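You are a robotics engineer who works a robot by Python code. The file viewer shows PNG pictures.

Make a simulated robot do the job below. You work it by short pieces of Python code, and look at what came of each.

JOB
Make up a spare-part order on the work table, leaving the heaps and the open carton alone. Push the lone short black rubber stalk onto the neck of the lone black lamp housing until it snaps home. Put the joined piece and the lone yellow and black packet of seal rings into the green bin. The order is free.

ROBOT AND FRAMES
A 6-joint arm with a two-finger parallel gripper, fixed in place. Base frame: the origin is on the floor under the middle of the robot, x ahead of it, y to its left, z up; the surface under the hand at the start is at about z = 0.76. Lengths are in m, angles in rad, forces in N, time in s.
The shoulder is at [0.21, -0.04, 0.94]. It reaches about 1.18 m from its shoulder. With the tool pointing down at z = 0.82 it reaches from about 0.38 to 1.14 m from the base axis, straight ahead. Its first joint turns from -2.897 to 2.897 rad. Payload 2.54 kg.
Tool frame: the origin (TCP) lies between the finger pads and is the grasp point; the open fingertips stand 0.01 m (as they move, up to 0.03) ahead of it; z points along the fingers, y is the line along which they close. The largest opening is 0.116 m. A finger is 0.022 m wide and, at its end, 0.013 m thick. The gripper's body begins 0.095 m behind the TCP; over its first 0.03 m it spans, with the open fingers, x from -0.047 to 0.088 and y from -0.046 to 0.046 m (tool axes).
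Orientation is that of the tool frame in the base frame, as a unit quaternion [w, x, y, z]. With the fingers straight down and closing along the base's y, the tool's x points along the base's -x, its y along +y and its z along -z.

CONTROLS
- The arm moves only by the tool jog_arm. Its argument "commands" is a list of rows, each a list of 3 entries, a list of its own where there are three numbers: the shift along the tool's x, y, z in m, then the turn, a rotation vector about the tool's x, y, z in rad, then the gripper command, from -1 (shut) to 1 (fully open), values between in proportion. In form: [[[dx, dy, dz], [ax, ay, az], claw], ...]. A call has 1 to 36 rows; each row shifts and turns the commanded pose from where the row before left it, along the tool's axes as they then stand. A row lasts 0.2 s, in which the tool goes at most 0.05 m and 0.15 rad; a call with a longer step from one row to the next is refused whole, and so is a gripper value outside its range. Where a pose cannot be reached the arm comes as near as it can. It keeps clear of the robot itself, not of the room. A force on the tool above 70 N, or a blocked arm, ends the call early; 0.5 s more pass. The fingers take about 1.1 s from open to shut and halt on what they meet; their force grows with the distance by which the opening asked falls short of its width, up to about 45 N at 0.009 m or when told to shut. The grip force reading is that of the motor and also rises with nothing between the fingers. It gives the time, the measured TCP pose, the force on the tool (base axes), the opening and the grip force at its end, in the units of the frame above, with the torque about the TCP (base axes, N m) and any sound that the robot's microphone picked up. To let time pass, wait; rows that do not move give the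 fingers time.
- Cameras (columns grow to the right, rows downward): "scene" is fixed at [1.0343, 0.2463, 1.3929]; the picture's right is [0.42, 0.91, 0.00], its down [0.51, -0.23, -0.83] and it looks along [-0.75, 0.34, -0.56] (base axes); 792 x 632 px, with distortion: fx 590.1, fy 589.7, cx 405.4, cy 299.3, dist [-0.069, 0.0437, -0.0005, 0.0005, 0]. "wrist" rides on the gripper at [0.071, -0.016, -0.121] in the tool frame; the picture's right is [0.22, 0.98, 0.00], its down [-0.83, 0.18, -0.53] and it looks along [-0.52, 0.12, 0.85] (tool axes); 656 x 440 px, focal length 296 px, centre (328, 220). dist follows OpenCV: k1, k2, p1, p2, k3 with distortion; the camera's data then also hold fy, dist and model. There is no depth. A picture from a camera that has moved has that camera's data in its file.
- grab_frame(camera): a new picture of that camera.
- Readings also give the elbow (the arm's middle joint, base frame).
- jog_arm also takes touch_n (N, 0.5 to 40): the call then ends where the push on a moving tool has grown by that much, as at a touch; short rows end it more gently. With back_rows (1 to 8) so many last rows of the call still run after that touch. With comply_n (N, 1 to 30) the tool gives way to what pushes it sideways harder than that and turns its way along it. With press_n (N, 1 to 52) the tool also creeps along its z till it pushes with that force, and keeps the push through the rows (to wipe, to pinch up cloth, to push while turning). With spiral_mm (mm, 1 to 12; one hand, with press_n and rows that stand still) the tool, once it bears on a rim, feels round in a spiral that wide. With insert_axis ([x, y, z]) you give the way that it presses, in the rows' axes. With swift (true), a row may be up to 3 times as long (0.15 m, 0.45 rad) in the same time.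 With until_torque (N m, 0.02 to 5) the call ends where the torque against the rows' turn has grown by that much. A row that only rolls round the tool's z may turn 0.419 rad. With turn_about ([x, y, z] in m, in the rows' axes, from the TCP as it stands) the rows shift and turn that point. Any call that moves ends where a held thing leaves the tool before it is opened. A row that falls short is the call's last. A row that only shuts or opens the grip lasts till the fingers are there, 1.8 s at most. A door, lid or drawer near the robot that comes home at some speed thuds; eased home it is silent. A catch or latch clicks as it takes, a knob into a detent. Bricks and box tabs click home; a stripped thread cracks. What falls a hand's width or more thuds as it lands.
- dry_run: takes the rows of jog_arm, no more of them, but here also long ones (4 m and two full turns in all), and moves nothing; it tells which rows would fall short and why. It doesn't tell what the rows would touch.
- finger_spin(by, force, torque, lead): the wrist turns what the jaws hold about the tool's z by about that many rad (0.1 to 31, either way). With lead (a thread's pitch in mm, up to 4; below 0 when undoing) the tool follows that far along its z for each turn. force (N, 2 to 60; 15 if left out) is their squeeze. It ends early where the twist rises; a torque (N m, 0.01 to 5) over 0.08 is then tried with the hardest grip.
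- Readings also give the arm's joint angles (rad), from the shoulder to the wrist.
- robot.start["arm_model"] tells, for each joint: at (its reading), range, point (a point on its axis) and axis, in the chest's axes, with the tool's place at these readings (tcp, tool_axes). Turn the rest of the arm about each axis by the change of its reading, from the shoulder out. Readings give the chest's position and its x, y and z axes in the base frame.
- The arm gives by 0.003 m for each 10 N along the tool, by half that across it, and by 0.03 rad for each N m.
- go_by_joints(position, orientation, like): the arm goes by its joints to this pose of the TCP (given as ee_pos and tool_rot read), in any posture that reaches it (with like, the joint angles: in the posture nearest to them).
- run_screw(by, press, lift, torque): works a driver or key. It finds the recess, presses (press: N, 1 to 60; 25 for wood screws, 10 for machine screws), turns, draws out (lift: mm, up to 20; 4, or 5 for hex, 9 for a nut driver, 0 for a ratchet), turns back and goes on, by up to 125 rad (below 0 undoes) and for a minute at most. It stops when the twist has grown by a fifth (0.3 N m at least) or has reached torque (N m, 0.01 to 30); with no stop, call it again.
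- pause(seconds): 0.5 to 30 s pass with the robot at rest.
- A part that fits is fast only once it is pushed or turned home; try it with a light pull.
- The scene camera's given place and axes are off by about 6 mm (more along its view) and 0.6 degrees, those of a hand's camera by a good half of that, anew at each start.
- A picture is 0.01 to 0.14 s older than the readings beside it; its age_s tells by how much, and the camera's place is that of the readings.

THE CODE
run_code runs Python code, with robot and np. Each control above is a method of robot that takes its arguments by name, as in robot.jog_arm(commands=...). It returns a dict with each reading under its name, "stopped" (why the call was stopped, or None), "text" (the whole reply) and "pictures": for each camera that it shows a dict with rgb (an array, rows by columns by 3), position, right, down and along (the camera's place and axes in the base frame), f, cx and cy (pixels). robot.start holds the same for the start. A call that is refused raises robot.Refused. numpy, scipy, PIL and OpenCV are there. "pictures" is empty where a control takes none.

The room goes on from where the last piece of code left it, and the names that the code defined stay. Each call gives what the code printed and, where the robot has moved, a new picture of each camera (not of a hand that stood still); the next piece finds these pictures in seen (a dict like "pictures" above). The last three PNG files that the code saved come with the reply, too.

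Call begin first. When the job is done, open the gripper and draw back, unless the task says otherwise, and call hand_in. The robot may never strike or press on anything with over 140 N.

Request:
begin()

```text
The code runs in /workdir/runs/start0.
clock: 0.0
ee_pos: [0.0646, 0.4263, 1.1924]
tool_rot: [0.0, 0.0, 1.0, 0.0]
contact_force: [1.0, -1.0, -0.2]
ft_torque: [-0.02, 0.06, 0.0]
width: 0.1159
gripper_force: 0.1
joint angles: [-1.874, -0.007, 0.0, 1.435, 0.0, 1.569, 1.874]
elbow: [0.2115, -0.0437, 1.3837]
chest position: [0.2104, 0.0008, 0.9391]
chest axes: [[1.0, 0.0004, -0.0004], [-0.0004, 1.0, -0.0007], [0.0004, 0.0007, 1.0]]
at 0 s; pictures: scene, wrist
```

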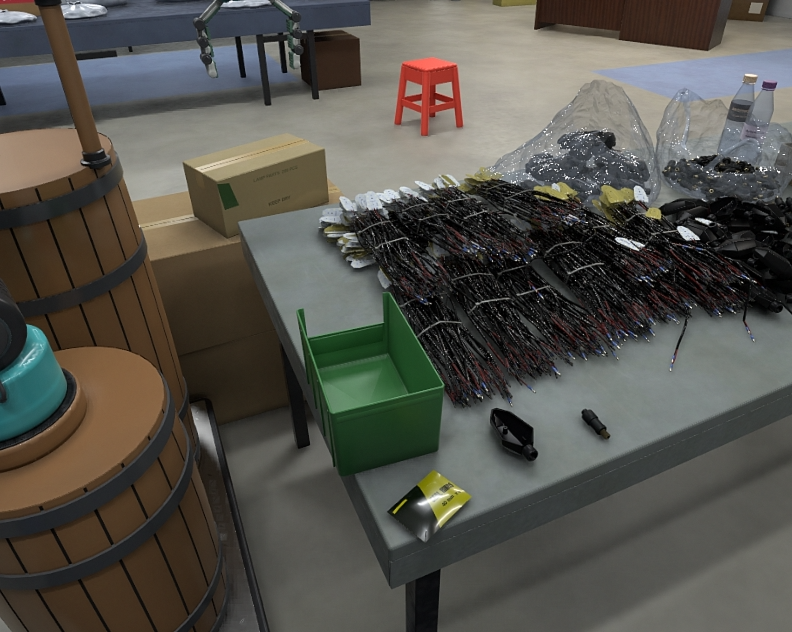

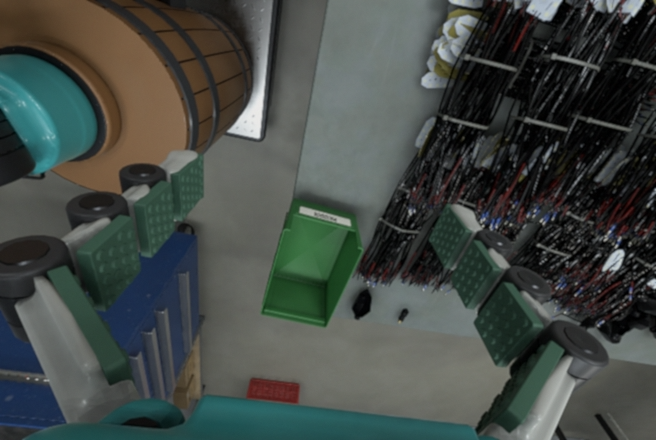

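```python
import pprint
s=robot.start
for k,v in s.items():
    if k!='pictures': print(k, v if k!='arm_model' else pprint.pformat(v))
for c,p in s['pictures'].items():
    print(c,{k:v for k,v in p.items() if k!='rgb'})
from PIL import Image
im=Image.fromarray(s['pictures']['scene']['rgb'])
im.crop((370,370,650,560)).resize((1400,950),Image.LANCZOS).save('a.png')
```

```text
stopped None
text clock: 0.0
ee_pos: [0.0646, 0.4263, 1.1924]
tool_rot: [0.0, 0.0, 1.0, 0.0]
contact_force: [1.0, -1.0, -0.2]
ft_torque: [-0.02, 0.06, 0.0]
width: 0.1159
gripper_force: 0.1
joint angles: [-1.874, -0.007, 0.0, 1.435, 0.0, 1.569, 1.874]
elbow: [0.2115, -0.0437, 1.3837]
chest position: [0.2104, 0.0008, 0.9391]
chest axes: [[1.0, 0.0004, -0.0004], [-0.0004, 1.0, -0.0007], [0.0004, 0.0007, 1.0]]
clock 0.0
ee_pos [0.0646, 0.4263, 1.1924]
tool_rot [0.0, 0.0, 1.0, 0.0]
contact_force [1.0, -1.0, -0.2]
ft_torque [-0.02, 0.06, 0.0]
width 0.1159
gripper_force 0.1
joint angles [-1.874, -0.007, 0.0, 1.435, 0.0, 1.569, 1.874]
elbow [0.2115, -0.0437, 1.3837]
chest position [0.2104, 0.0008, 0.9391]
chest axes [[1.0, 0.0004, -0.0004], [-0.0004, 1.0, -0.0007], [0.0004, 0.0007, 1.0]]
arm_model {'at': [-1.87536, -0.00785, 0.0, 1.43449, -0.00035, 1.56992, 1.87518],
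 'axis': [[0.0004, 0.0007, -1.0],
          [0.0, 0.0, 0.0],
          [0.0, 0.0, 0.0],
          [0.0, 0.0, 0.0],
          [-0.2998, 0.954, 0.0006],
          [-0.954, -0.2998, -0.001],
          [0.0005, 0.0017, -1.0]],
 'point': [[-0.0003, -0.0406, -0.1593],
           [-0.0003, -0.0407, 0.0007],
           [-0.0001, -0.0418, 0.1343],
           [0.0006, -0.0443, 0.4459],
           [-0.1167, 0.3288, 0.4998],
           [-0.1467, 0.4242, 0.4999],
           [-0.1467, 0.4243, 0.4349]],
 'range': [[-2.86234, 2.86234],
           [-0.90757, 1.46608],
           [0.0, 0.0],
           [0.48869, 2.9147],
           [-2.86234, 2.86234],
           [-2.00713, 2.00713],
           [-3.00197, 3.00197]],
 'slides': [False, False, False, False, False, False, False],
 'tcp': [-0.1466, 0.4246, 0.2549],
 'tool_axes': [[-1.0, -0.0002, -0.0005],
               [-0.0002, 1.0, 0.0017],
               [0.0005, 0.0017, -1.0]]}
scene {'position': array([1.0343, 0.2463, 1.3929]), 'right': array([0.4163, 0.9092, 0.    ]), 'down': array([ 0.5103, -0.2337, -0.8276]), 'along': array([-0.7525,  0.3445, -0.5613]), 'f': 590.1, 'cx': 405.4, 'cy': 299.3, 'fy': 589.7, 'dist': array([-0.069 ,  0.0437, -0.0005,  0.0005,  0.    ]), 'model': 'radial', 'age_s': 0.023}
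wrist {'position': array([-0.0071,  0.4106,  1.3133]), 'right': array([-2.150e-01,  9.766e-01,  4.000e-04]), 'down': array([0.826 , 0.1816, 0.5336]), 'along': array([ 0.5211,  0.1151, -0.8456]), 'f': 295.8, 'cx': 328.0, 'cy': 220.0, 'age_s': 0.057}
at 0 s; pictures: a.png
```

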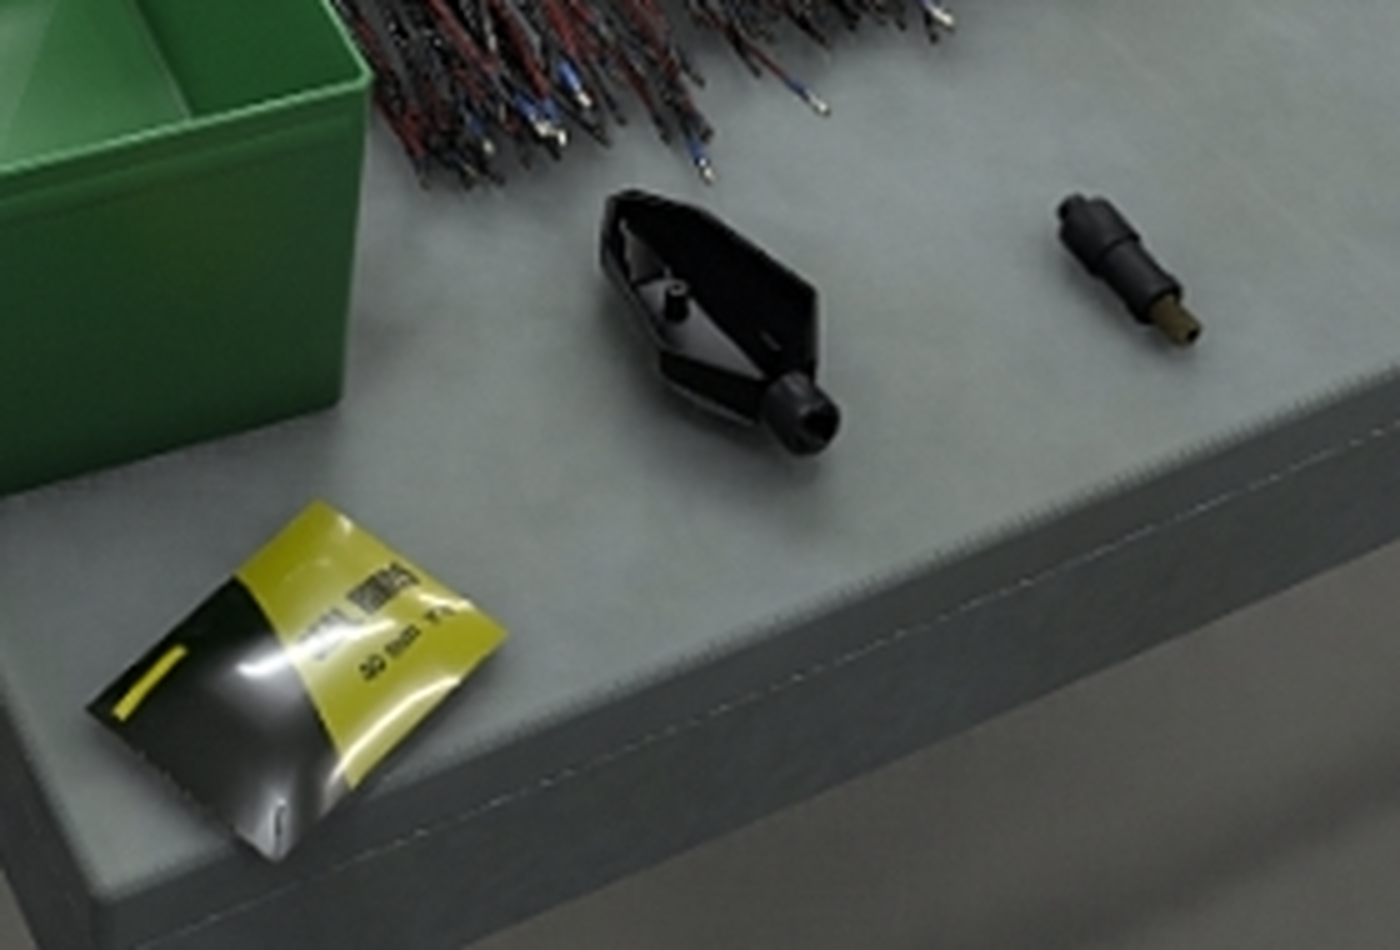

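```python
import cv2
from scipy.spatial.transform import Rotation as Rot
np.set_printoptions(precision=4,suppress=True)
def ray(p,u,v):
    if 'dist' in p and p.get('dist') is not None:
        K=np.array([[p['f'],0,p['cx']],[0,p.get('fy',p['f']),p['cy']],[0,0,1]])
        x,y=cv2.undistortPoints(np.array([[[u,v]]],float),K,np.array(p['dist'],float))[0,0]
    else:
        x,y=(u-p['cx'])/p['f'],(v-p['cy'])/p['f']
    d=np.array(p['along'])+x*np.array(p['right'])+y*np.array(p['down'])
    return np.array(p['position']),d/np.linalg.norm(d)
def onz(p,u,v,z):
    o,d=ray(p,u,v); return o+d*(z-o[2])/d[2]
def proj(p,X):
    X=np.atleast_2d(X)-np.array(p['position'])
    c=np.stack([X@p['right'],X@p['down'],X@p['along']],1)
    if 'dist' in p and p.get('dist') is not None:
        K=np.array([[p['f'],0,p['cx']],[0,p.get('fy',p['f']),p['cy']],[0,0,1]])
        return cv2.projectPoints(c,np.zeros(3),np.zeros(3),K,np.array(p['dist'],float))[0][:,0]
    return np.stack([p['cx']+p['f']*c[:,0]/c[:,2],p['cy']+p['f']*c[:,1]/c[:,2]],1)
def tri(obs):
    A=np.zeros((3,3));b=np.zeros(3)
    R=[ray(*o) for o in obs]
    for o,d in R:
        M=np.eye(3)-np.outer(d,d);A+=M;b+=M@o
    X=np.linalg.solve(A,b)
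    return X,[np.linalg.norm(np.cross(X-o,d)) for o,d in R]
def crop(p,box,k,name,gamma=1.0):
    a=p['rgb']
    a=(255*(a/255.)**gamma).astype(np.uint8)
    im=Image.fromarray(a).crop(box); im=im.resize((im.width*k,im.height*k),Image.BICUBIC); im.save(name)
S0=s['pictures']['scene'];W0=s['pictures']['wrist']
def c5(u,v): return (370+u/5-0.4,370+v/5-0.4)
for n,(u,v),z in [('h tip',(620,200),.785),('h neck',(820,420),.78),('st a',(1075,210),.768),('st b',(1190,335),.768),('p1',(320,500),.765),('p2',(508,632),.765),('p3',(275,860),.765),('p4',(87,710),.765),('bin',(340,403),.76),('corner',(100,895),.76),('edge',(1400,365),.76)]:
    print(n,onz(S0,*c5(u,v),z))
print(tri([(S0,*c5(1130,270)),(W0,403,316)]))
print(tri([(S0,*c5(710,310)),(W0,362,303)]))
print(tri([(S0,443,385),(W0,325,325)]))
print(tri([(S0,329,414),(W0,262,313)]))
crop(W0,(240,180,460,350),6,'a.png',0.7)
```

```text
h tip [0.5303 0.617  0.785 ]
h neck [0.6201 0.6251 0.78  ]
st a [0.577  0.7477 0.768 ]
st b [0.6308 0.7457 0.768 ]
p1 [0.5768 0.4971 0.765 ]
p2 [0.6349 0.5215 0.765 ]
p3 [0.6689 0.4386 0.765 ]
p4 [0.6116 0.4145 0.765 ]
bin [0.545  0.5196 0.76  ]
corner [0.6571 0.3983 0.76  ]
edge [0.6604 0.7989 0.76  ]
(array([0.5969, 0.7559, 0.7594]), [np.float64(0.001803335021633204), np.float64(0.0018033350216332472)])
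(array([0.5641, 0.6285, 0.7672]), [np.float64(0.0004844979140788772), np.float64(0.00048449791407899557)])
(array([0.5393, 0.5251, 0.8747]), [np.float64(0.0011113862483887928), np.float64(0.0011113862483887547)])
(array([0.528 , 0.3784, 0.875 ]), [np.float64(0.0026887893105609403), np.float64(0.0026887893105609923)])
at 0 s; pictures: a.png
```

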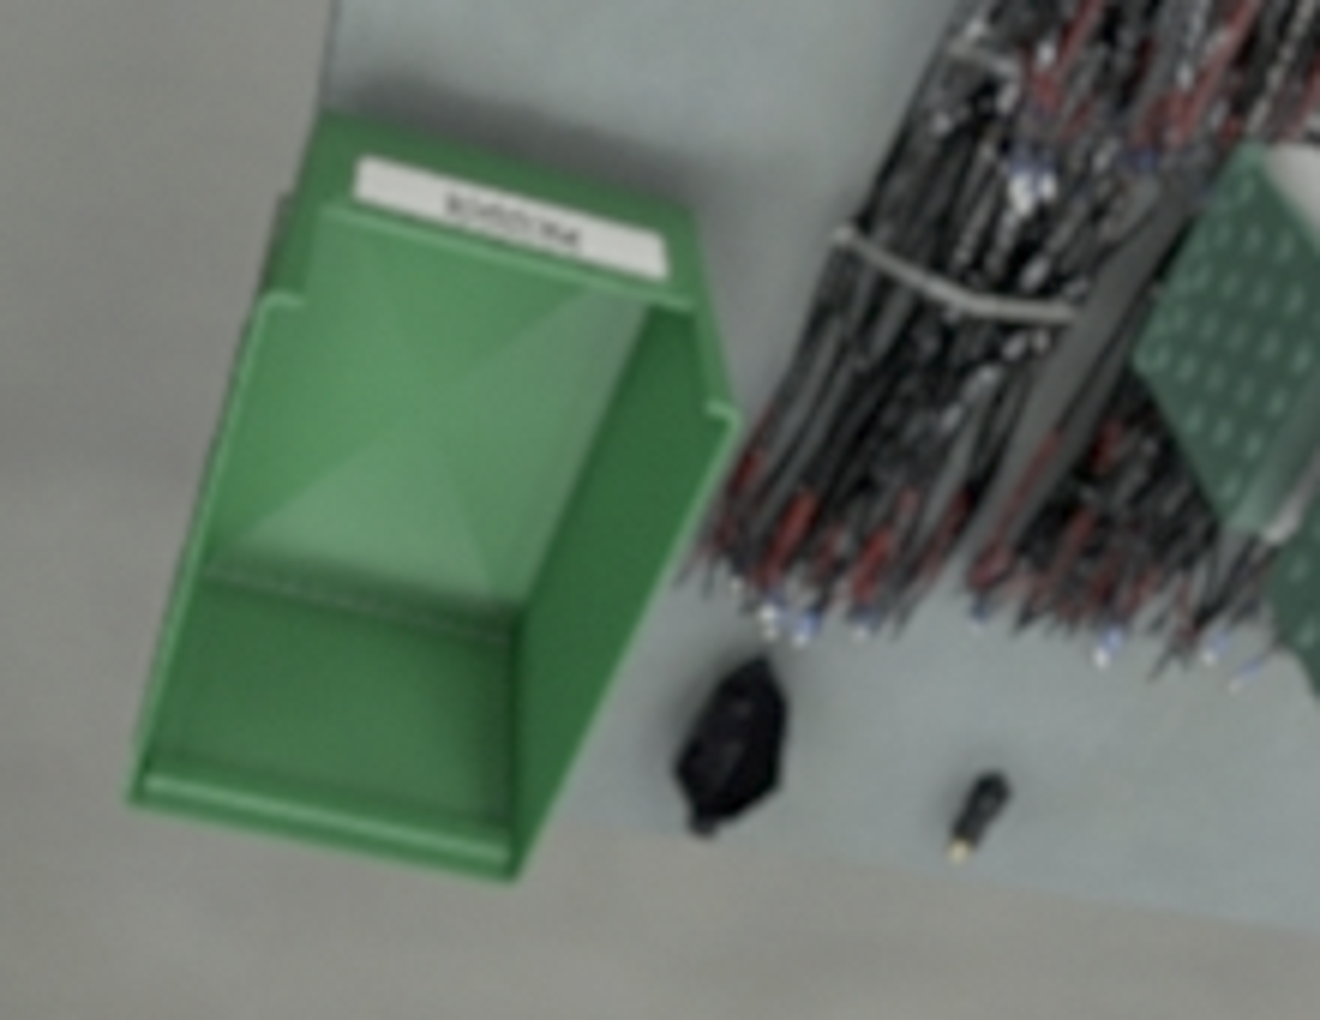

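```python
last=s; grip=1.0
def q2R(q): return Rot.from_quat([q[1],q[2],q[3],q[0]]).as_matrix()
def R2q(R):
    x,y,z,w=Rot.from_matrix(R).as_quat(); return [w,x,y,z]
def pose(r=None):
    r=r or last
    return np.array(r['ee_pos']),q2R(r['tool_rot'])
def rows_to(P,R,p0=None,R0=None,g=None,step=0.04,astep=0.12,n=None):
    if p0 is None: p0,R0=pose()
    g=grip if g is None else g
    P=np.array(P,float)
    rv=Rot.from_matrix(R0.T@R).as_rotvec()
    n=n or max(1,int(np.ceil(max(np.linalg.norm(P-p0)/step,np.linalg.norm(rv)/astep))))
    rows=[];Rc=R0.copy()
    for i in range(n):
        d=Rc.T@(P-p0)/n
        rows.append([d.tolist(),(rv/n).tolist(),g])
        Rc=Rc@Rot.from_rotvec(rv/n).as_matrix()
    return rows
def show(r):
    print('t',r['clock'],'p',r['ee_pos'],'q',r['tool_rot'],'F',r['contact_force'],'T',r['ft_torque'],'w',r['width'],'gf',r['gripper_force'],'stop',r['stopped'])
    for l in r['text'].split('\n'):
        if not l.startswith(('clock','ee_pos','tool_rot','contact_force:','ft_torque','width','gripper_force','elbow','chest')): print('   ',l)
def jog(rows,quiet=False,**kw):
    global last
    r=robot.jog_arm(commands=rows,**kw); last=r
    if not quiet: show(r)
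    return r
def move(P,R=None,step=0.04,astep=0.12,quiet=False,**kw):
    if R is None: R=pose()[1]
    rows=rows_to(P,R,step=step,astep=astep)
    for i in range(0,len(rows),36):
        r=jog(rows[i:i+36],quiet=quiet,**kw)
        if r['stopped']: break
    return r
def setgrip(g,quiet=False):
    global grip
    grip=g
    return jog([[[0,0,0],[0,0,0],g]],quiet=quiet)
def Rz(a): return Rot.from_rotvec([0,0,np.radians(a)]).as_matrix()
def Ry(a): return Rot.from_rotvec([0,np.radians(a),0]).as_matrix()
def Rx(a): return Rot.from_rotvec([np.radians(a),0,0]).as_matrix()
RD=np.diag([-1.,1,-1])
print(robot.dry_run(commands=rows_to([0.57,0.67,1.0],RD))['text'])
r=move([0.57,0.67,1.0],RD)
```

```text
every row is in reach
t 4.3 p [0.5688, 0.6699, 1.0029] q [0.0, 0.0, 1.0, 0.0] F [0.2, 0.4, 0.4] T [0.01, -0.01, 0.01] w 0.1159 gf 0.1 stop None
    joint angles: [-1.101, 0.735, 0.0, 1.623, 0.0, 1.569, 1.101]
    joints allow a turn about the tool's z of: [1.92, -4.014]
at 4 s; pictures: scene, wrist
```

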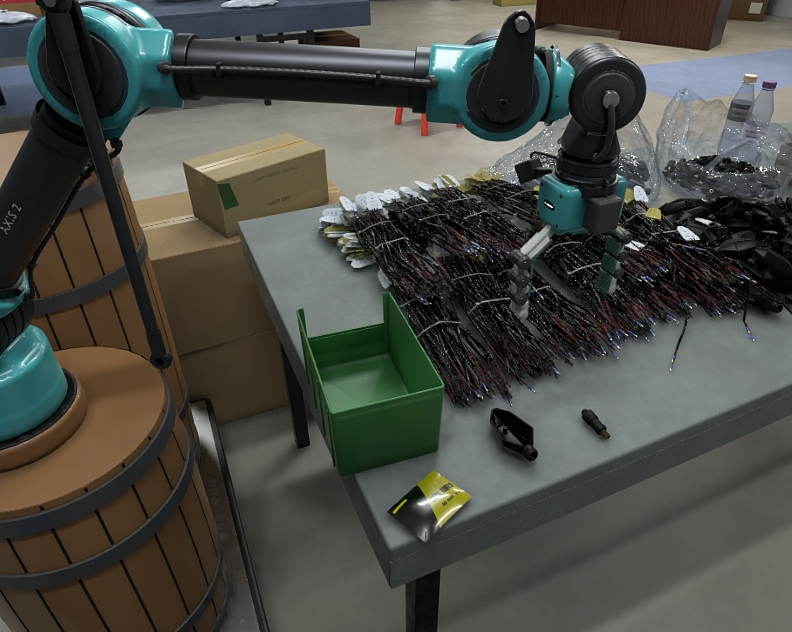

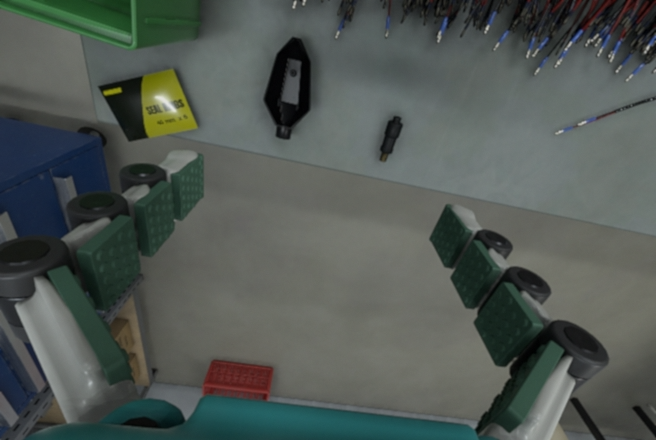

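```python
W1=seen['wrist']
r=move([0.585,0.625,0.85],RD); W2=robot.grab_frame(camera='wrist')['pictures']['wrist']
crop(W2,(220,40,440,260),5,'a.png',0.55)
r=move([0.605,0.75,0.83],RD); W3=robot.grab_frame(camera='wrist')['pictures']['wrist']
crop(W3,(220,60,440,280),5,'b.png',0.55)
```

```text
t 5.6 p [0.5855, 0.6237, 0.8473] q [0.0, -0.001, 1.0, 0.001] F [-0.8, 0.1, -0.1] T [0.01, -0.02, 0.01] w 0.1159 gf 0.0 stop None
    joint angles: [-1.056, 0.752, 0.0, 2.014, 0.002, 1.569, 1.054]
    joints allow a turn about the tool's z of: [1.92, -4.014]
t 6.9 p [0.6079, 0.7485, 0.8336] q [-0.001, 0.0, 1.0, -0.002] F [0.1, -0.8, 0.8] T [-0.02, 0.03, 0.01] w 0.1159 gf 0.1 stop None
    joint angles: [-1.103, 1.084, 0.0, 1.742, 0.0, 1.574, 1.103]
    joints allow a turn about the tool's z of: [1.745, -4.014]
at 7 s; pictures: scene, wrist, a.png, b.png
```

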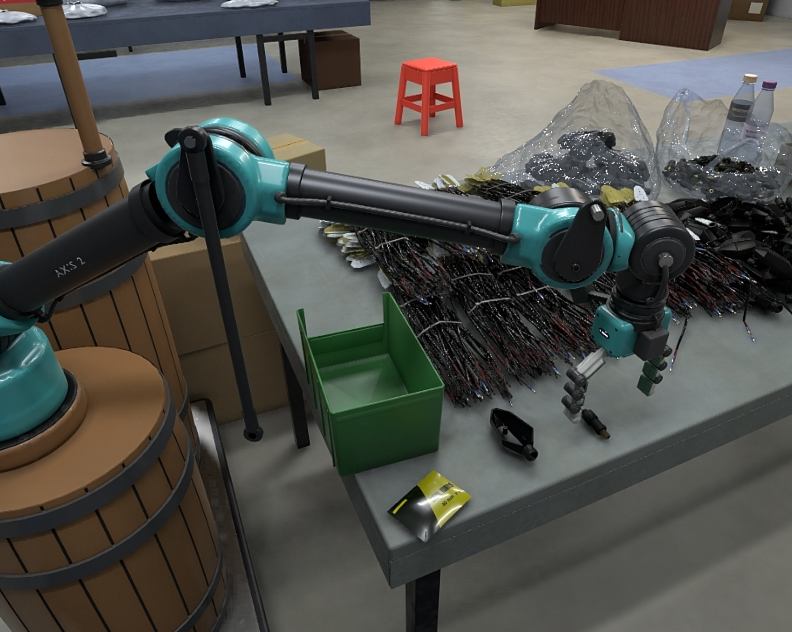

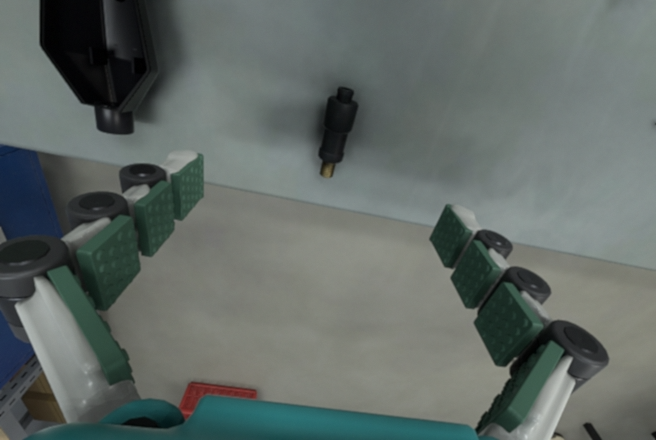

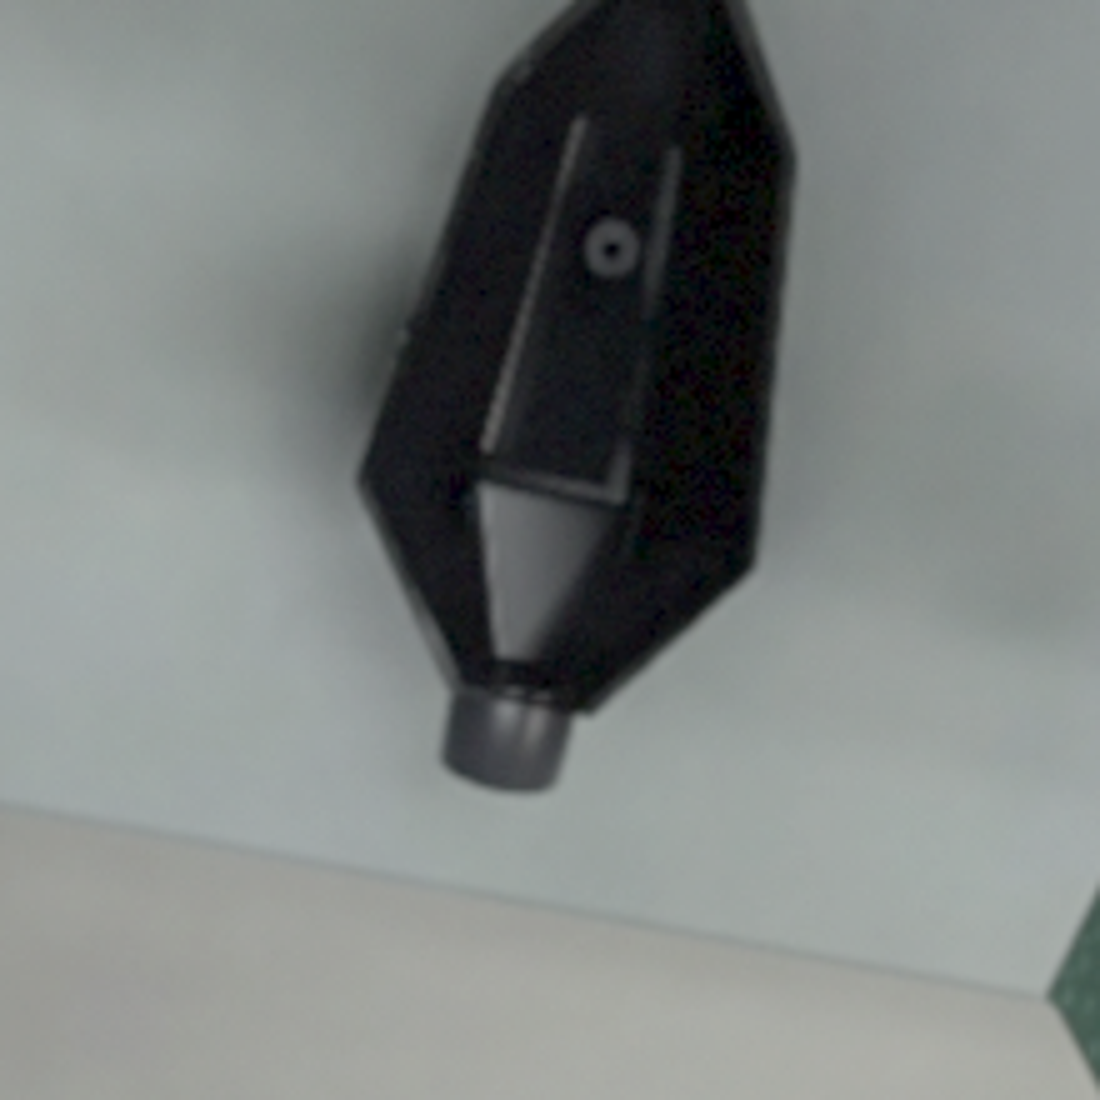

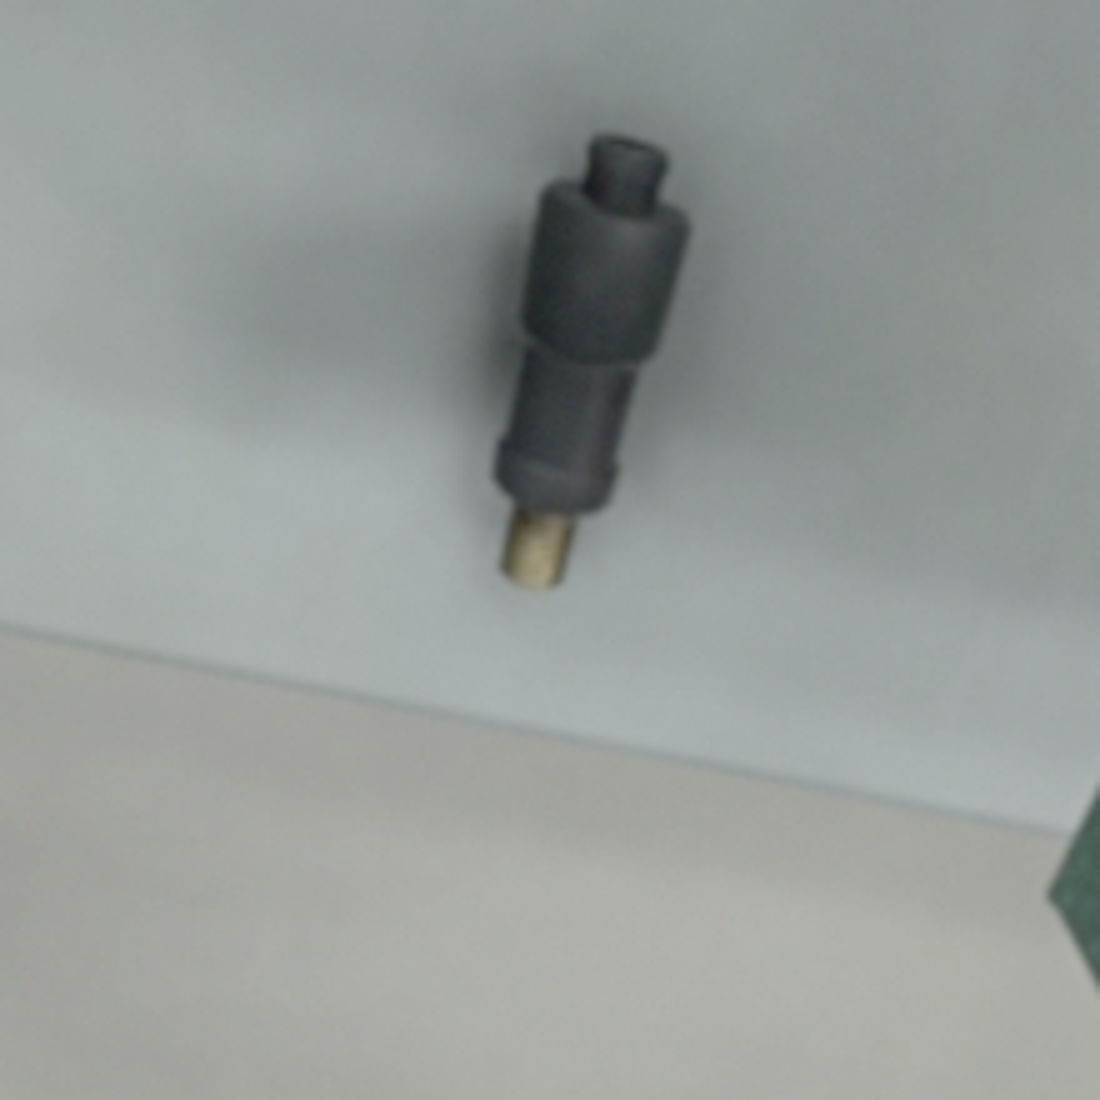

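```python
g=robot.grab_frame(camera='wrist'); print(g['text']); print({k:v for k,v in g['pictures']['wrist'].items() if k!='rgb'})
r=robot.pause(seconds=1.0); show(r); last=r
print(r['elbow'])
r=jog([[[0,0,0],[0,0,0],1]]*3)
for d in ([0,0,-0.002],[0,0,-0.002],[0.002,0,0],[0.002,0,0],[0,0.002,0],[0,0.002,0],[0,-0.001,0],[0,-0.001,0]):
    r=jog([[d,[0,0,0],1]],quiet=True); print(d,r['ee_pos'],r['tool_rot'],r['clock'])
```

```text
taken
{'position': array([0.5363, 0.7344, 0.9537]), 'right': array([-0.2158,  0.9765, -0.0033]), 'down': array([0.8271, 0.1846, 0.5308]), 'along': array([ 0.5189,  0.1117, -0.8475]), 'f': 295.8, 'cx': 328.0, 'cy': 220.0, 'age_s': 0.055}
t 7.9 p [0.6078, 0.7484, 0.8336] q [0.0, 0.0, 1.0, 0.0] F [0.3, 0.4, -0.1] T [0.01, 0.0, -0.03] w 0.1159 gf 0.0 stop None
    mean force: [-0.2, 0.12, -0.15]
    joint angles: [-1.103, 1.079, 0.0, 1.747, 0.0, 1.569, 1.103]
[0.3895, 0.3107, 1.1508]
t 8.5 p [0.6079, 0.7484, 0.8336] q [0.0, 0.0, 1.0, 0.0] F [0.4, 0.7, -0.3] T [0.0, 0.0, -0.01] w 0.1159 gf 0.1 stop None
    mean force: [0.01, 0.0, 0.44]
    joint angles: [-1.103, 1.079, 0.0, 1.747, 0.0, 1.569, 1.103]
    joints allow a turn about the tool's z of: [1.745, -4.014]
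[0, 0, -0.002] [0.6072, 0.7482, 0.8336] [0.0, 0.0, 1.0, 0.0] 9.0
[0, 0, -0.002] [0.6056, 0.7496, 0.8359] [0.0, 0.0, 1.0, 0.0] 9.7
[0.002, 0, 0] [0.6034, 0.748, 0.8365] [0.001, 0.0, 1.0, 0.0] 10.3
[0.002, 0, 0] [0.602, 0.7506, 0.836] [0.0, 0.0, 1.0, 0.0] 10.7
[0, 0.002, 0] [0.5991, 0.7524, 0.837] [0.0, 0.0, 1.0, -0.001] 11.3
[0, 0.002, 0] [0.6007, 0.7538, 0.8364] [0.0, 0.0, 1.0, -0.001] 11.9
[0, -0.001, 0] [0.601, 0.7517, 0.8357] [0.0, 0.0, 1.0, 0.0] 12.4
[0, -0.001, 0] [0.6005, 0.7517, 0.8349] [0.0, 0.0, 1.0, 0.0] 13.2
at 13 s; pictures: scene, wrist
```

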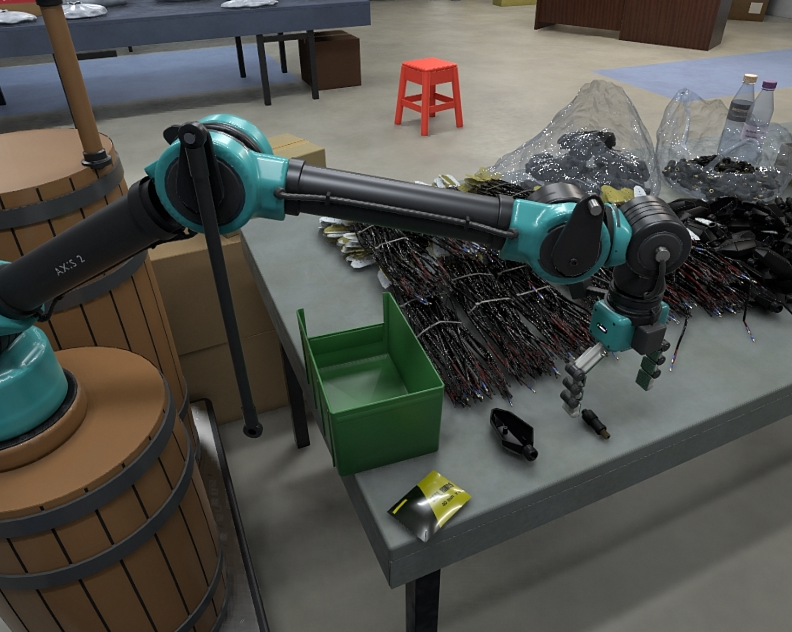

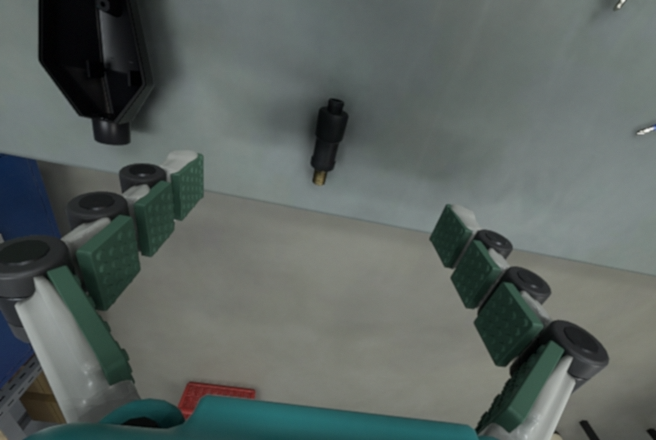

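```python
def wpic(): return robot.grab_frame(camera='wrist')['pictures']['wrist']
def cen(p,box=(295,80,375,200),thr=None):
    a=p['rgb'][box[1]:box[3],box[0]:box[2]].astype(float).mean(2)
    bg=np.median(a); w=np.clip((0.55*bg-a)/(0.25*bg),0,1)
    yy,xx=np.mgrid[box[1]:box[3],box[0]:box[2]]
    return (w*xx).sum()/w.sum(),(w*yy).sum()/w.sum()
log=[];cum=np.zeros(3)
for d in ([0,0,0],[0,0,0],[0.001,0,0],[0.001,0,0],[0.001,0,0],[-0.001,0,0],[-0.001,0,0],[-0.001,0,0],[0,0.001,0],[0,0.001,0],[0,0.001,0],[0,-0.001,0],[0,-0.001,0],[0,-0.001,0],[0,0,0]):
    r=jog([[d,[0,0,0],1]]+[[[0,0,0],[0,0,0],1]]*2,quiet=True); p=wpic(); cum+=RD@d
    u,v=cen(p); X=onz(p,u,v,0.768)
    print(cum*1000,(np.array(r['ee_pos'])-cum)*1000,'px %.2f %.2f'%(u,v),X[:2]*1000,r['joint angles'])
```

```text
[0. 0. 0.] [600.6 751.7 835. ] px 328.09 133.66 [581.2938 747.6239] [-1.112, 1.077, 0.0, 1.745, 0.0, 1.569, 1.112]
[0. 0. 0.] [600.5 751.7 835. ] px 328.05 133.91 [581.4537 747.6298] [-1.112, 1.077, 0.0, 1.745, 0.0, 1.569, 1.112]
[-1.  0.  0.] [600.6 752.5 834.4] px 327.37 134.45 [580.0093 747.6617] [-1.114, 1.077, 0.0, 1.744, 0.0, 1.569, 1.114]
[-2.  0.  0.] [599.7 751.6 835.3] px 327.90 136.03 [580.3603 748.2035] [-1.114, 1.073, 0.0, 1.747, 0.0, 1.569, 1.114]
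[-3.  0.  0.] [600.9 753.1 836.5] px 326.71 137.43 [581.9646 749.2405] [-1.115, 1.073, 0.0, 1.747, 0.0, 1.569, 1.115]
[-2.  0.  0.] [599.1 751.1 836.5] px 326.85 136.44 [581.3408 749.9449] [-1.115, 1.073, 0.0, 1.745, 0.0, 1.569, 1.115]
[-1.  0.  0.] [601.1 752.5 835.9] px 326.78 134.02 [581.1359 748.5643] [-1.114, 1.077, 0.0, 1.742, 0.002, 1.569, 1.114]
[0. 0. 0.] [601.1 753.2 835.7] px 326.51 131.56 [581.23   747.4012] [-1.112, 1.082, 0.0, 1.737, 0.002, 1.569, 1.112]
[0. 1. 0.] [601.1 752.2 835.7] px 326.49 131.57 [581.2338 747.4252] [-1.112, 1.082, 0.0, 1.737, 0.0, 1.569, 1.112]
[0. 2. 0.] [600.6 751.4 835.8] px 323.61 131.86 [580.6322 748.3683] [-1.114, 1.086, 0.0, 1.733, 0.0, 1.569, 1.114]
[0. 3. 0.] [600.7 750.4 835.8] px 323.49 132.06 [580.7452 748.3379] [-1.114, 1.086, 0.0, 1.733, 0.0, 1.569, 1.114]
[0. 2. 0.] [600.7 751.4 835.8] px 323.52 132.03 [580.7191 748.356 ] [-1.114, 1.086, 0.0, 1.733, 0.0, 1.569, 1.114]
[0. 1. 0.] [600.6 753.6 836. ] px 324.80 133.10 [581.9024 748.6283] [-1.114, 1.082, 0.0, 1.737, 0.0, 1.569, 1.114]
[0. 0. 0.] [600.5 753.6 835.5] px 326.36 133.65 [582.3834 748.3652] [-1.114, 1.08, 0.0, 1.742, 0.0, 1.569, 1.112]
[0. 0. 0.] [600.5 753.6 835.5] px 326.34 133.62 [582.3431 748.4438] [-1.114, 1.08, 0.0, 1.742, 0.0, 1.569, 1.112]
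at 24 s; pictures: scene, wrist
```

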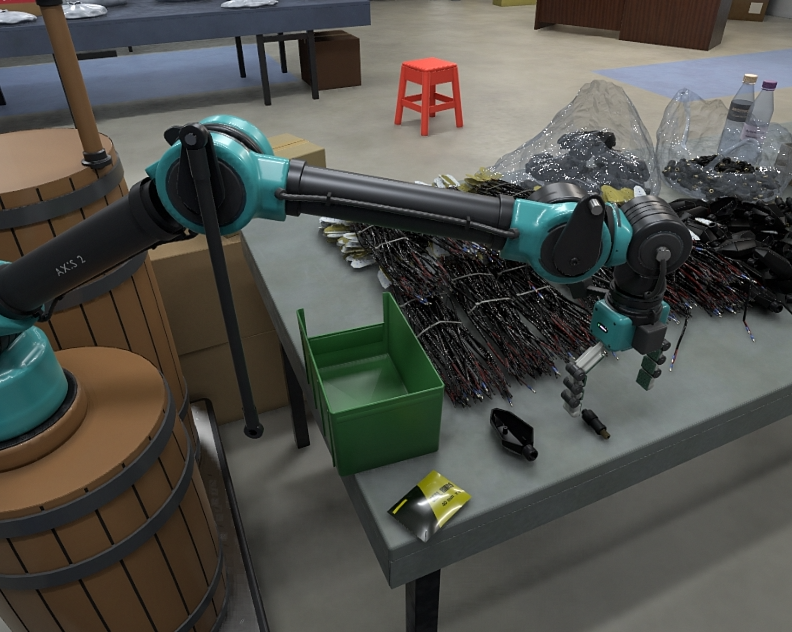

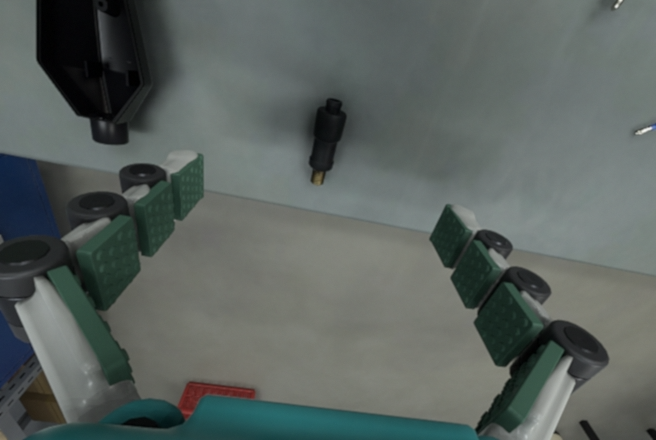

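```python
S=seen['scene']
el=np.array(last['elbow']); sh=np.array([0.21,-0.04,0.94]); a=el-sh; a[2]=0;a/=np.linalg.norm(a); n=np.array([a[1],-a[0],0])
for off in (0.05,0.07,0.09):
  for uv in ((192,138),(253,431)):
    o,d=ray(S,*uv); t=(off-(o-sh)@n)/(d@n); print(off,uv,o+t*d)
print(el)
RF=Rz(180)@RD
p0,R0=pose()
rows=rows_to([0.62,0.68,0.92],RD)
rows+=[[[0,0,0],[0,0,-np.pi/8],1]]*8
rows+=rows_to([0.64,0.63,0.82],Ry(35)@RF,p0=np.array([0.62,0.68,0.92]),R0=RF)
print((Ry(35)@RF)[:,2])
print(robot.dry_run(commands=rows)['text'])
```

```text
0.05 (192, 138) [0.427  0.2905 1.2002]
0.05 (253, 431) [0.4274 0.2911 0.7846]
0.07 (192, 138) [0.4485 0.2889 1.207 ]
0.07 (253, 431) [0.4489 0.2895 0.8061]
0.09 (192, 138) [0.47   0.2873 1.2138]
0.09 (253, 431) [0.4703 0.288  0.8277]
[0.3807 0.3095 1.1519]
[-0.5736  0.     -0.8192]
every row is in reach
at 24 s; pictures: scene, wrist
```

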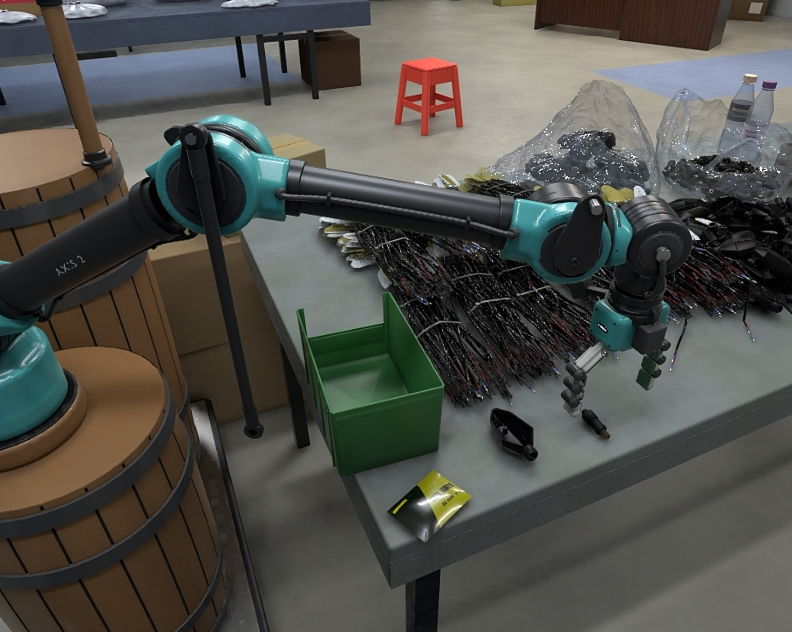

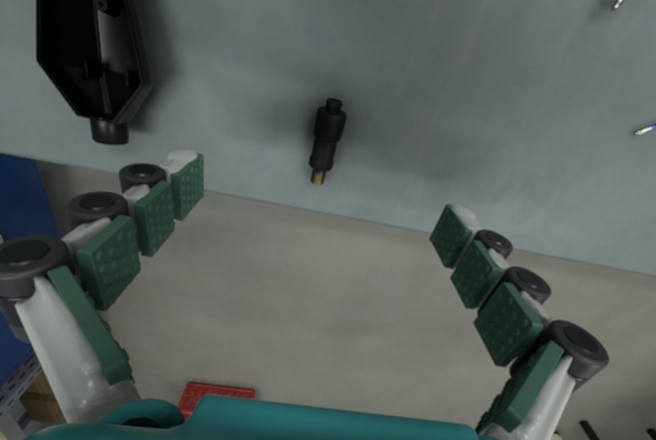

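```python
PICS={'W0':W0,'W1':W1,'W2':W2,'W3':W3}
def snap(name):
    p=wpic(); p['ee']=pose(); PICS[name]=p; return p
snap('W4')
move([0.60,0.68,0.88],RD,quiet=True); snap('W5')
jog([[[0,0,0],[0,0,-np.pi/8],1]]*4,quiet=True); snap('W6')
jog([[[0,0,0],[0,0,-np.pi/8],1]]*4,quiet=True); snap('W7')
move([0.635,0.63,0.81],Ry(35)@RF); p=snap('W8')
crop(p,(230,80,430,280),5,'a.png',0.55)
crop(PICS['W6'],(0,0,656,440),2,'b.png',0.6)
crop(PICS['W7'],(0,0,656,440),2,'c.png',0.6)
```

```text
t 29.2 p [0.6355, 0.6324, 0.8109] q [-0.005, 0.954, -0.001, -0.299] F [1.3, -0.1, 0.0] T [-0.02, 0.01, 0.02] w 0.1159 gf 0.0 stop None
    joint angles: [-0.869, 1.11, 0.0, 1.89, 0.496, 1.941, -2.178]
    joints allow a turn about the tool's z of: [5.061, -0.698]
at 29 s; pictures: scene, wrist, a.png, b.png, c.png
```

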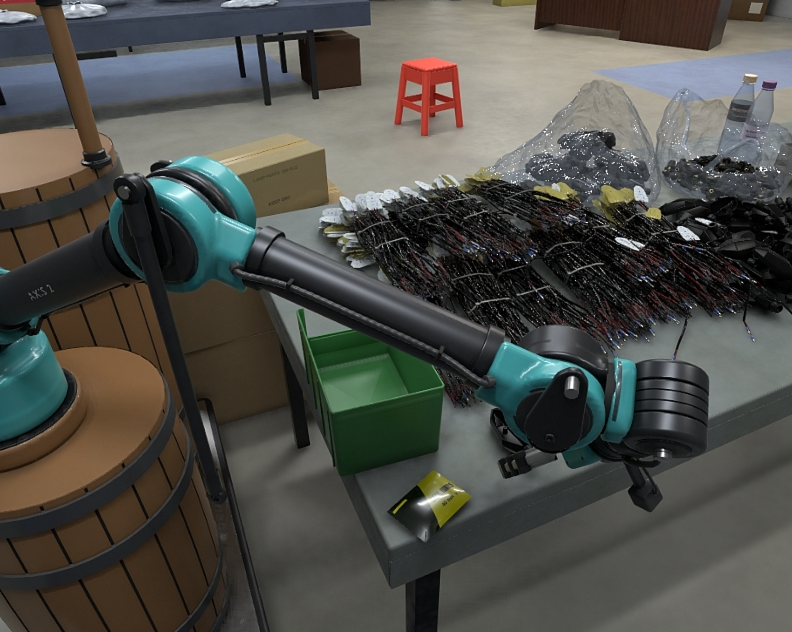

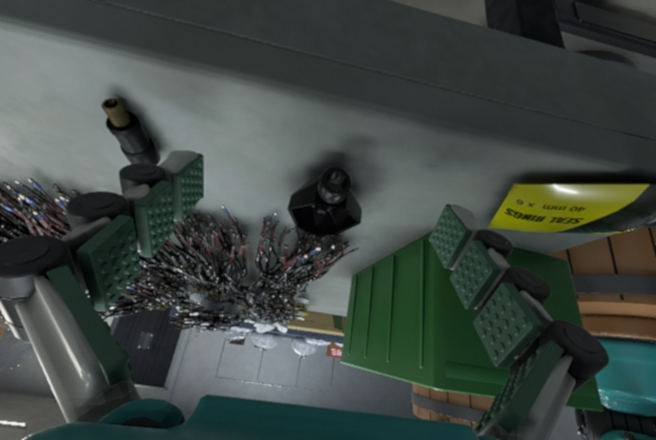

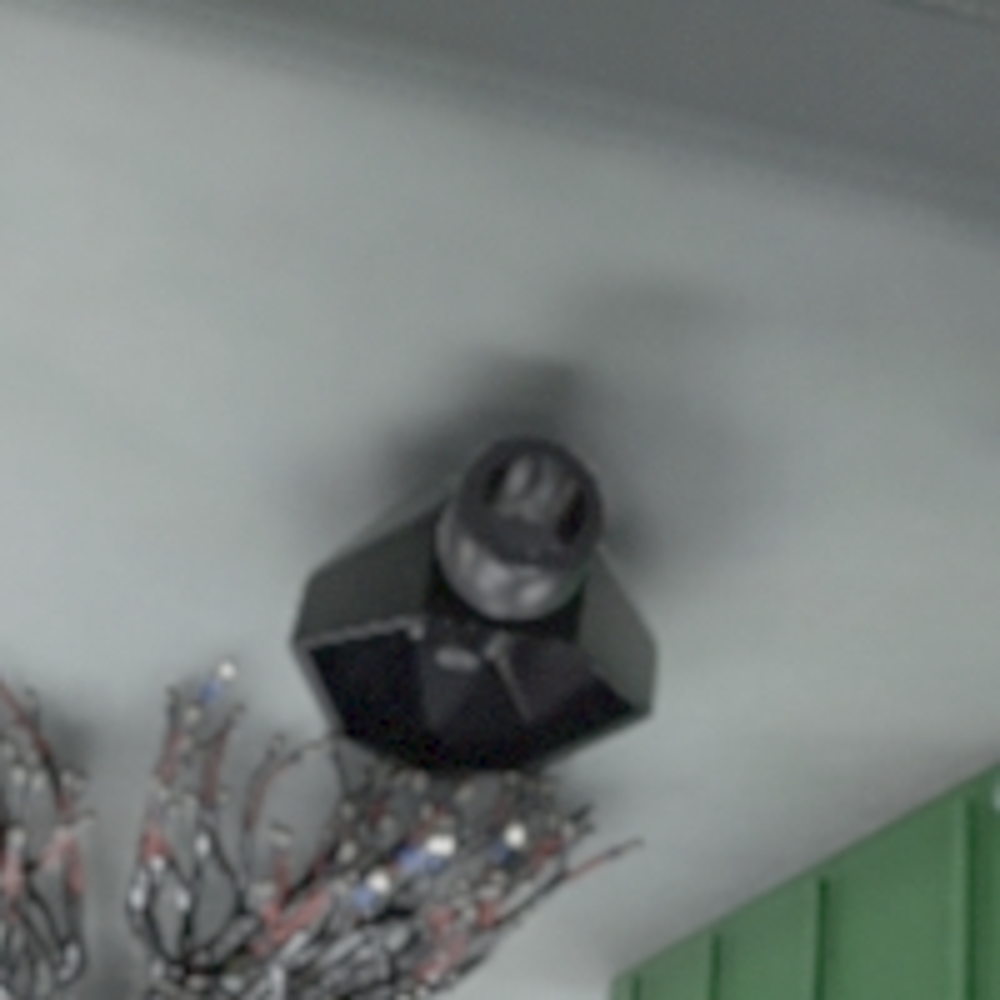

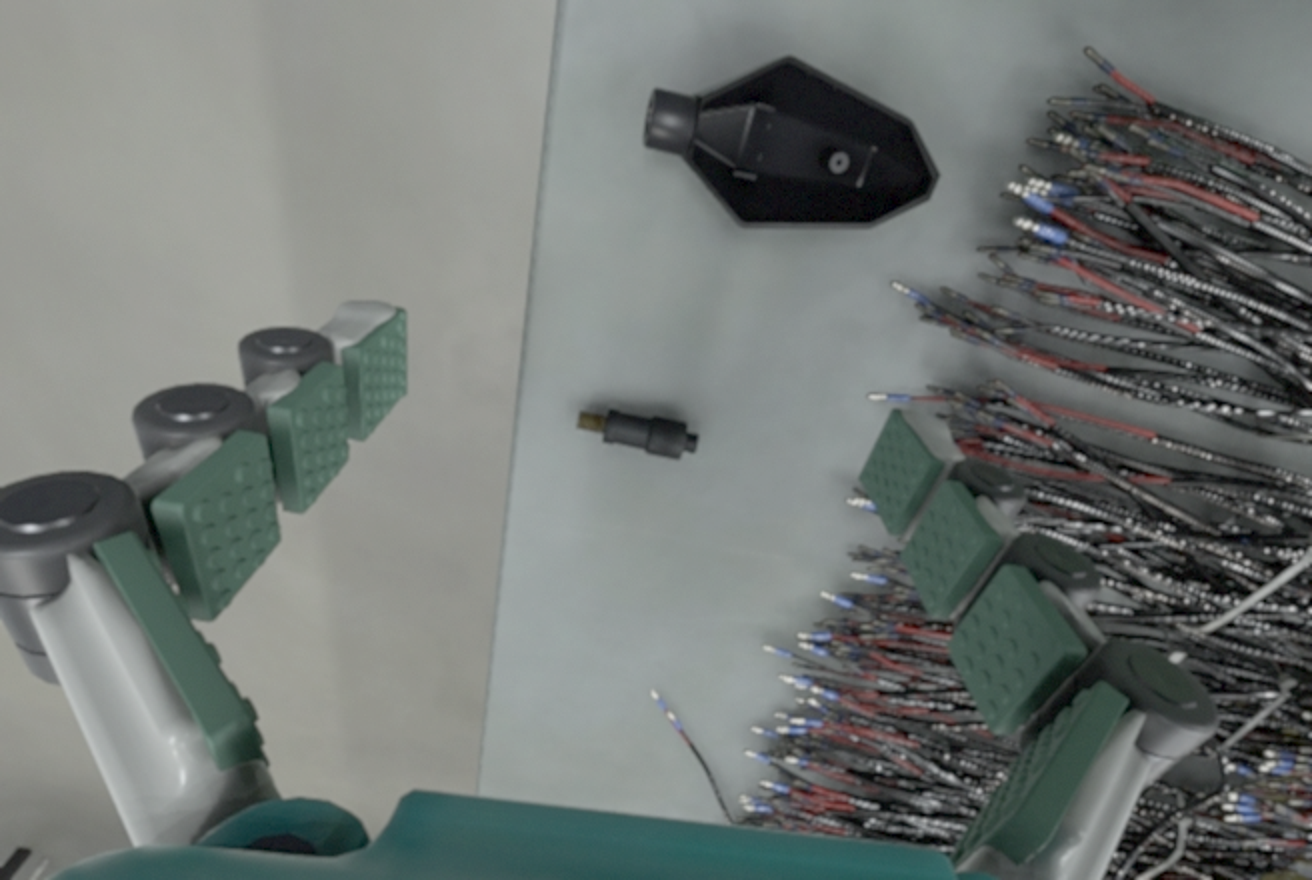

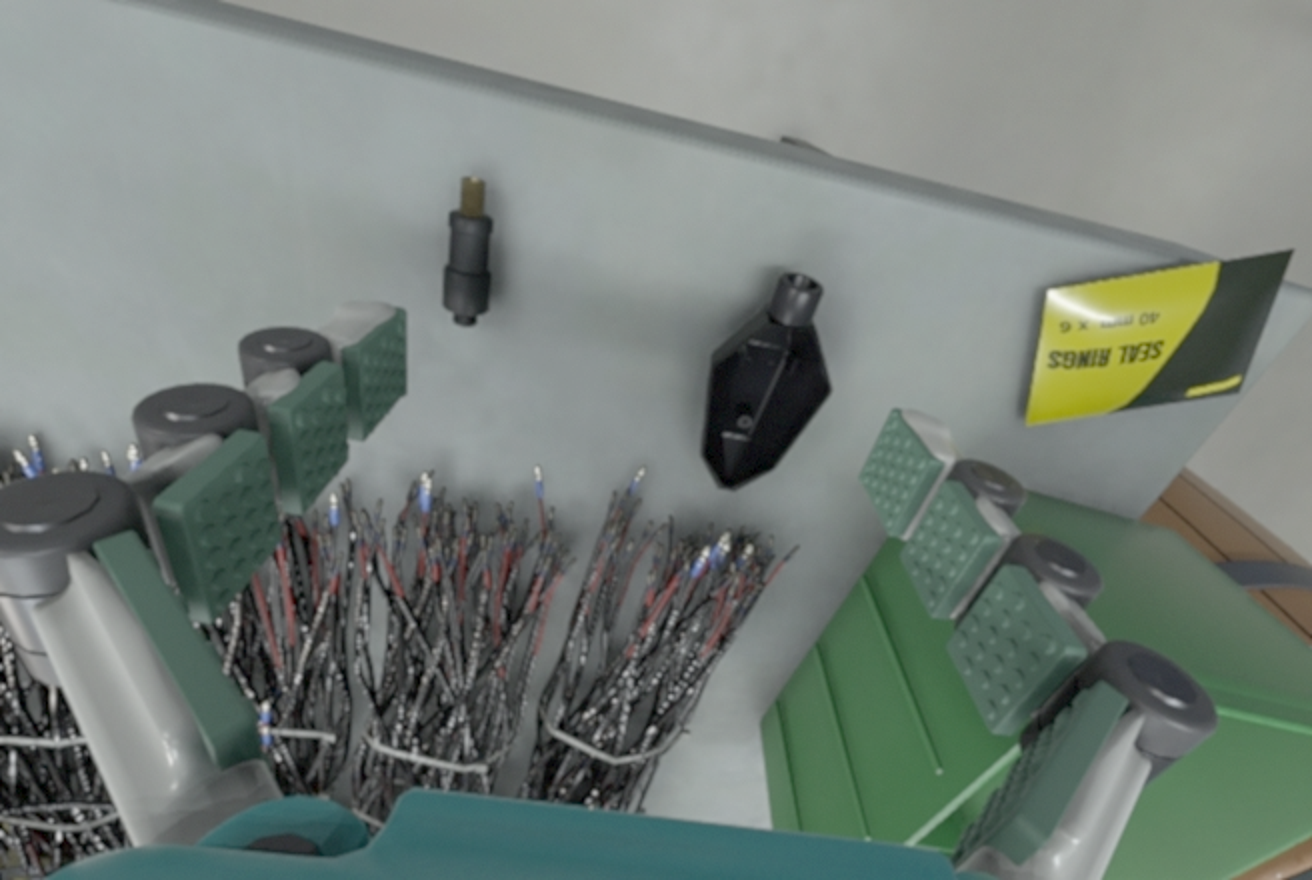

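```python
move([0.635,0.63,0.80],Ry(52)@RF); p=snap('W9')
crop(p,(260,130,400,270),7,'a.png',0.55)
move([0.635,0.745,0.80],Ry(52)@RF); p=snap('W10')
crop(p,(260,100,400,240),7,'b.png',0.55)
move([0.62,0.745,0.81],Ry(15)@RF,quiet=True); p=snap('W11')
move([0.61,0.63,0.82],Ry(0)@RF); p=snap('W12')
crop(p,(230,80,430,280),5,'c.png',0.55)
```

```text
t 30.1 p [0.6313, 0.6299, 0.8025] q [-0.014, 0.932, -0.007, -0.361] F [1.2, -0.3, -0.9] T [0.03, 0.06, -0.03] w 0.1159 gf 0.1 stop None
    joint angles: [-0.845, 1.169, 0.0, 1.899, 0.616, 2.007, -2.142]
    out of reach, approached as far as the arm can: row 2 (row 2: joint 5 at its end (1 is at the shoulder); short by 0.003 m and 0.07 rad)
    joints allow a turn about the tool's z of: [5.061, -0.873]
t 30.9 p [0.6309, 0.681, 0.8043] q [-0.016, 0.923, -0.007, -0.384] F [1.1, -0.6, -0.1] T [-0.04, 0.0, 0.0] w 0.1159 gf 0.2 stop None
    joint angles: [-0.874, 1.36, 0.0, 1.709, 0.675, 2.012, -2.096]
    out of reach, approached as far as the arm can: row 2 (row 2: joint 5 at its end (1 is at the shoulder); short by 0.029 m and 0.07 rad)
    joints allow a turn about the tool's z of: [5.061, -0.873]
t 33.5 p [0.6071, 0.6338, 0.8188] q [0.001, 1.0, -0.001, 0.0] F [-1.1, -0.1, -0.1] T [-0.04, -0.01, 0.0] w 0.1159 gf 0.0 stop None
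    joint angles: [-1.037, 0.82, 0.0, 2.035, 0.0, 1.567, -2.101]
    joints allow a turn about the tool's z of: [5.061, -0.873]
at 34 s; pictures: scene, wrist, a.png, b.png, c.png
```

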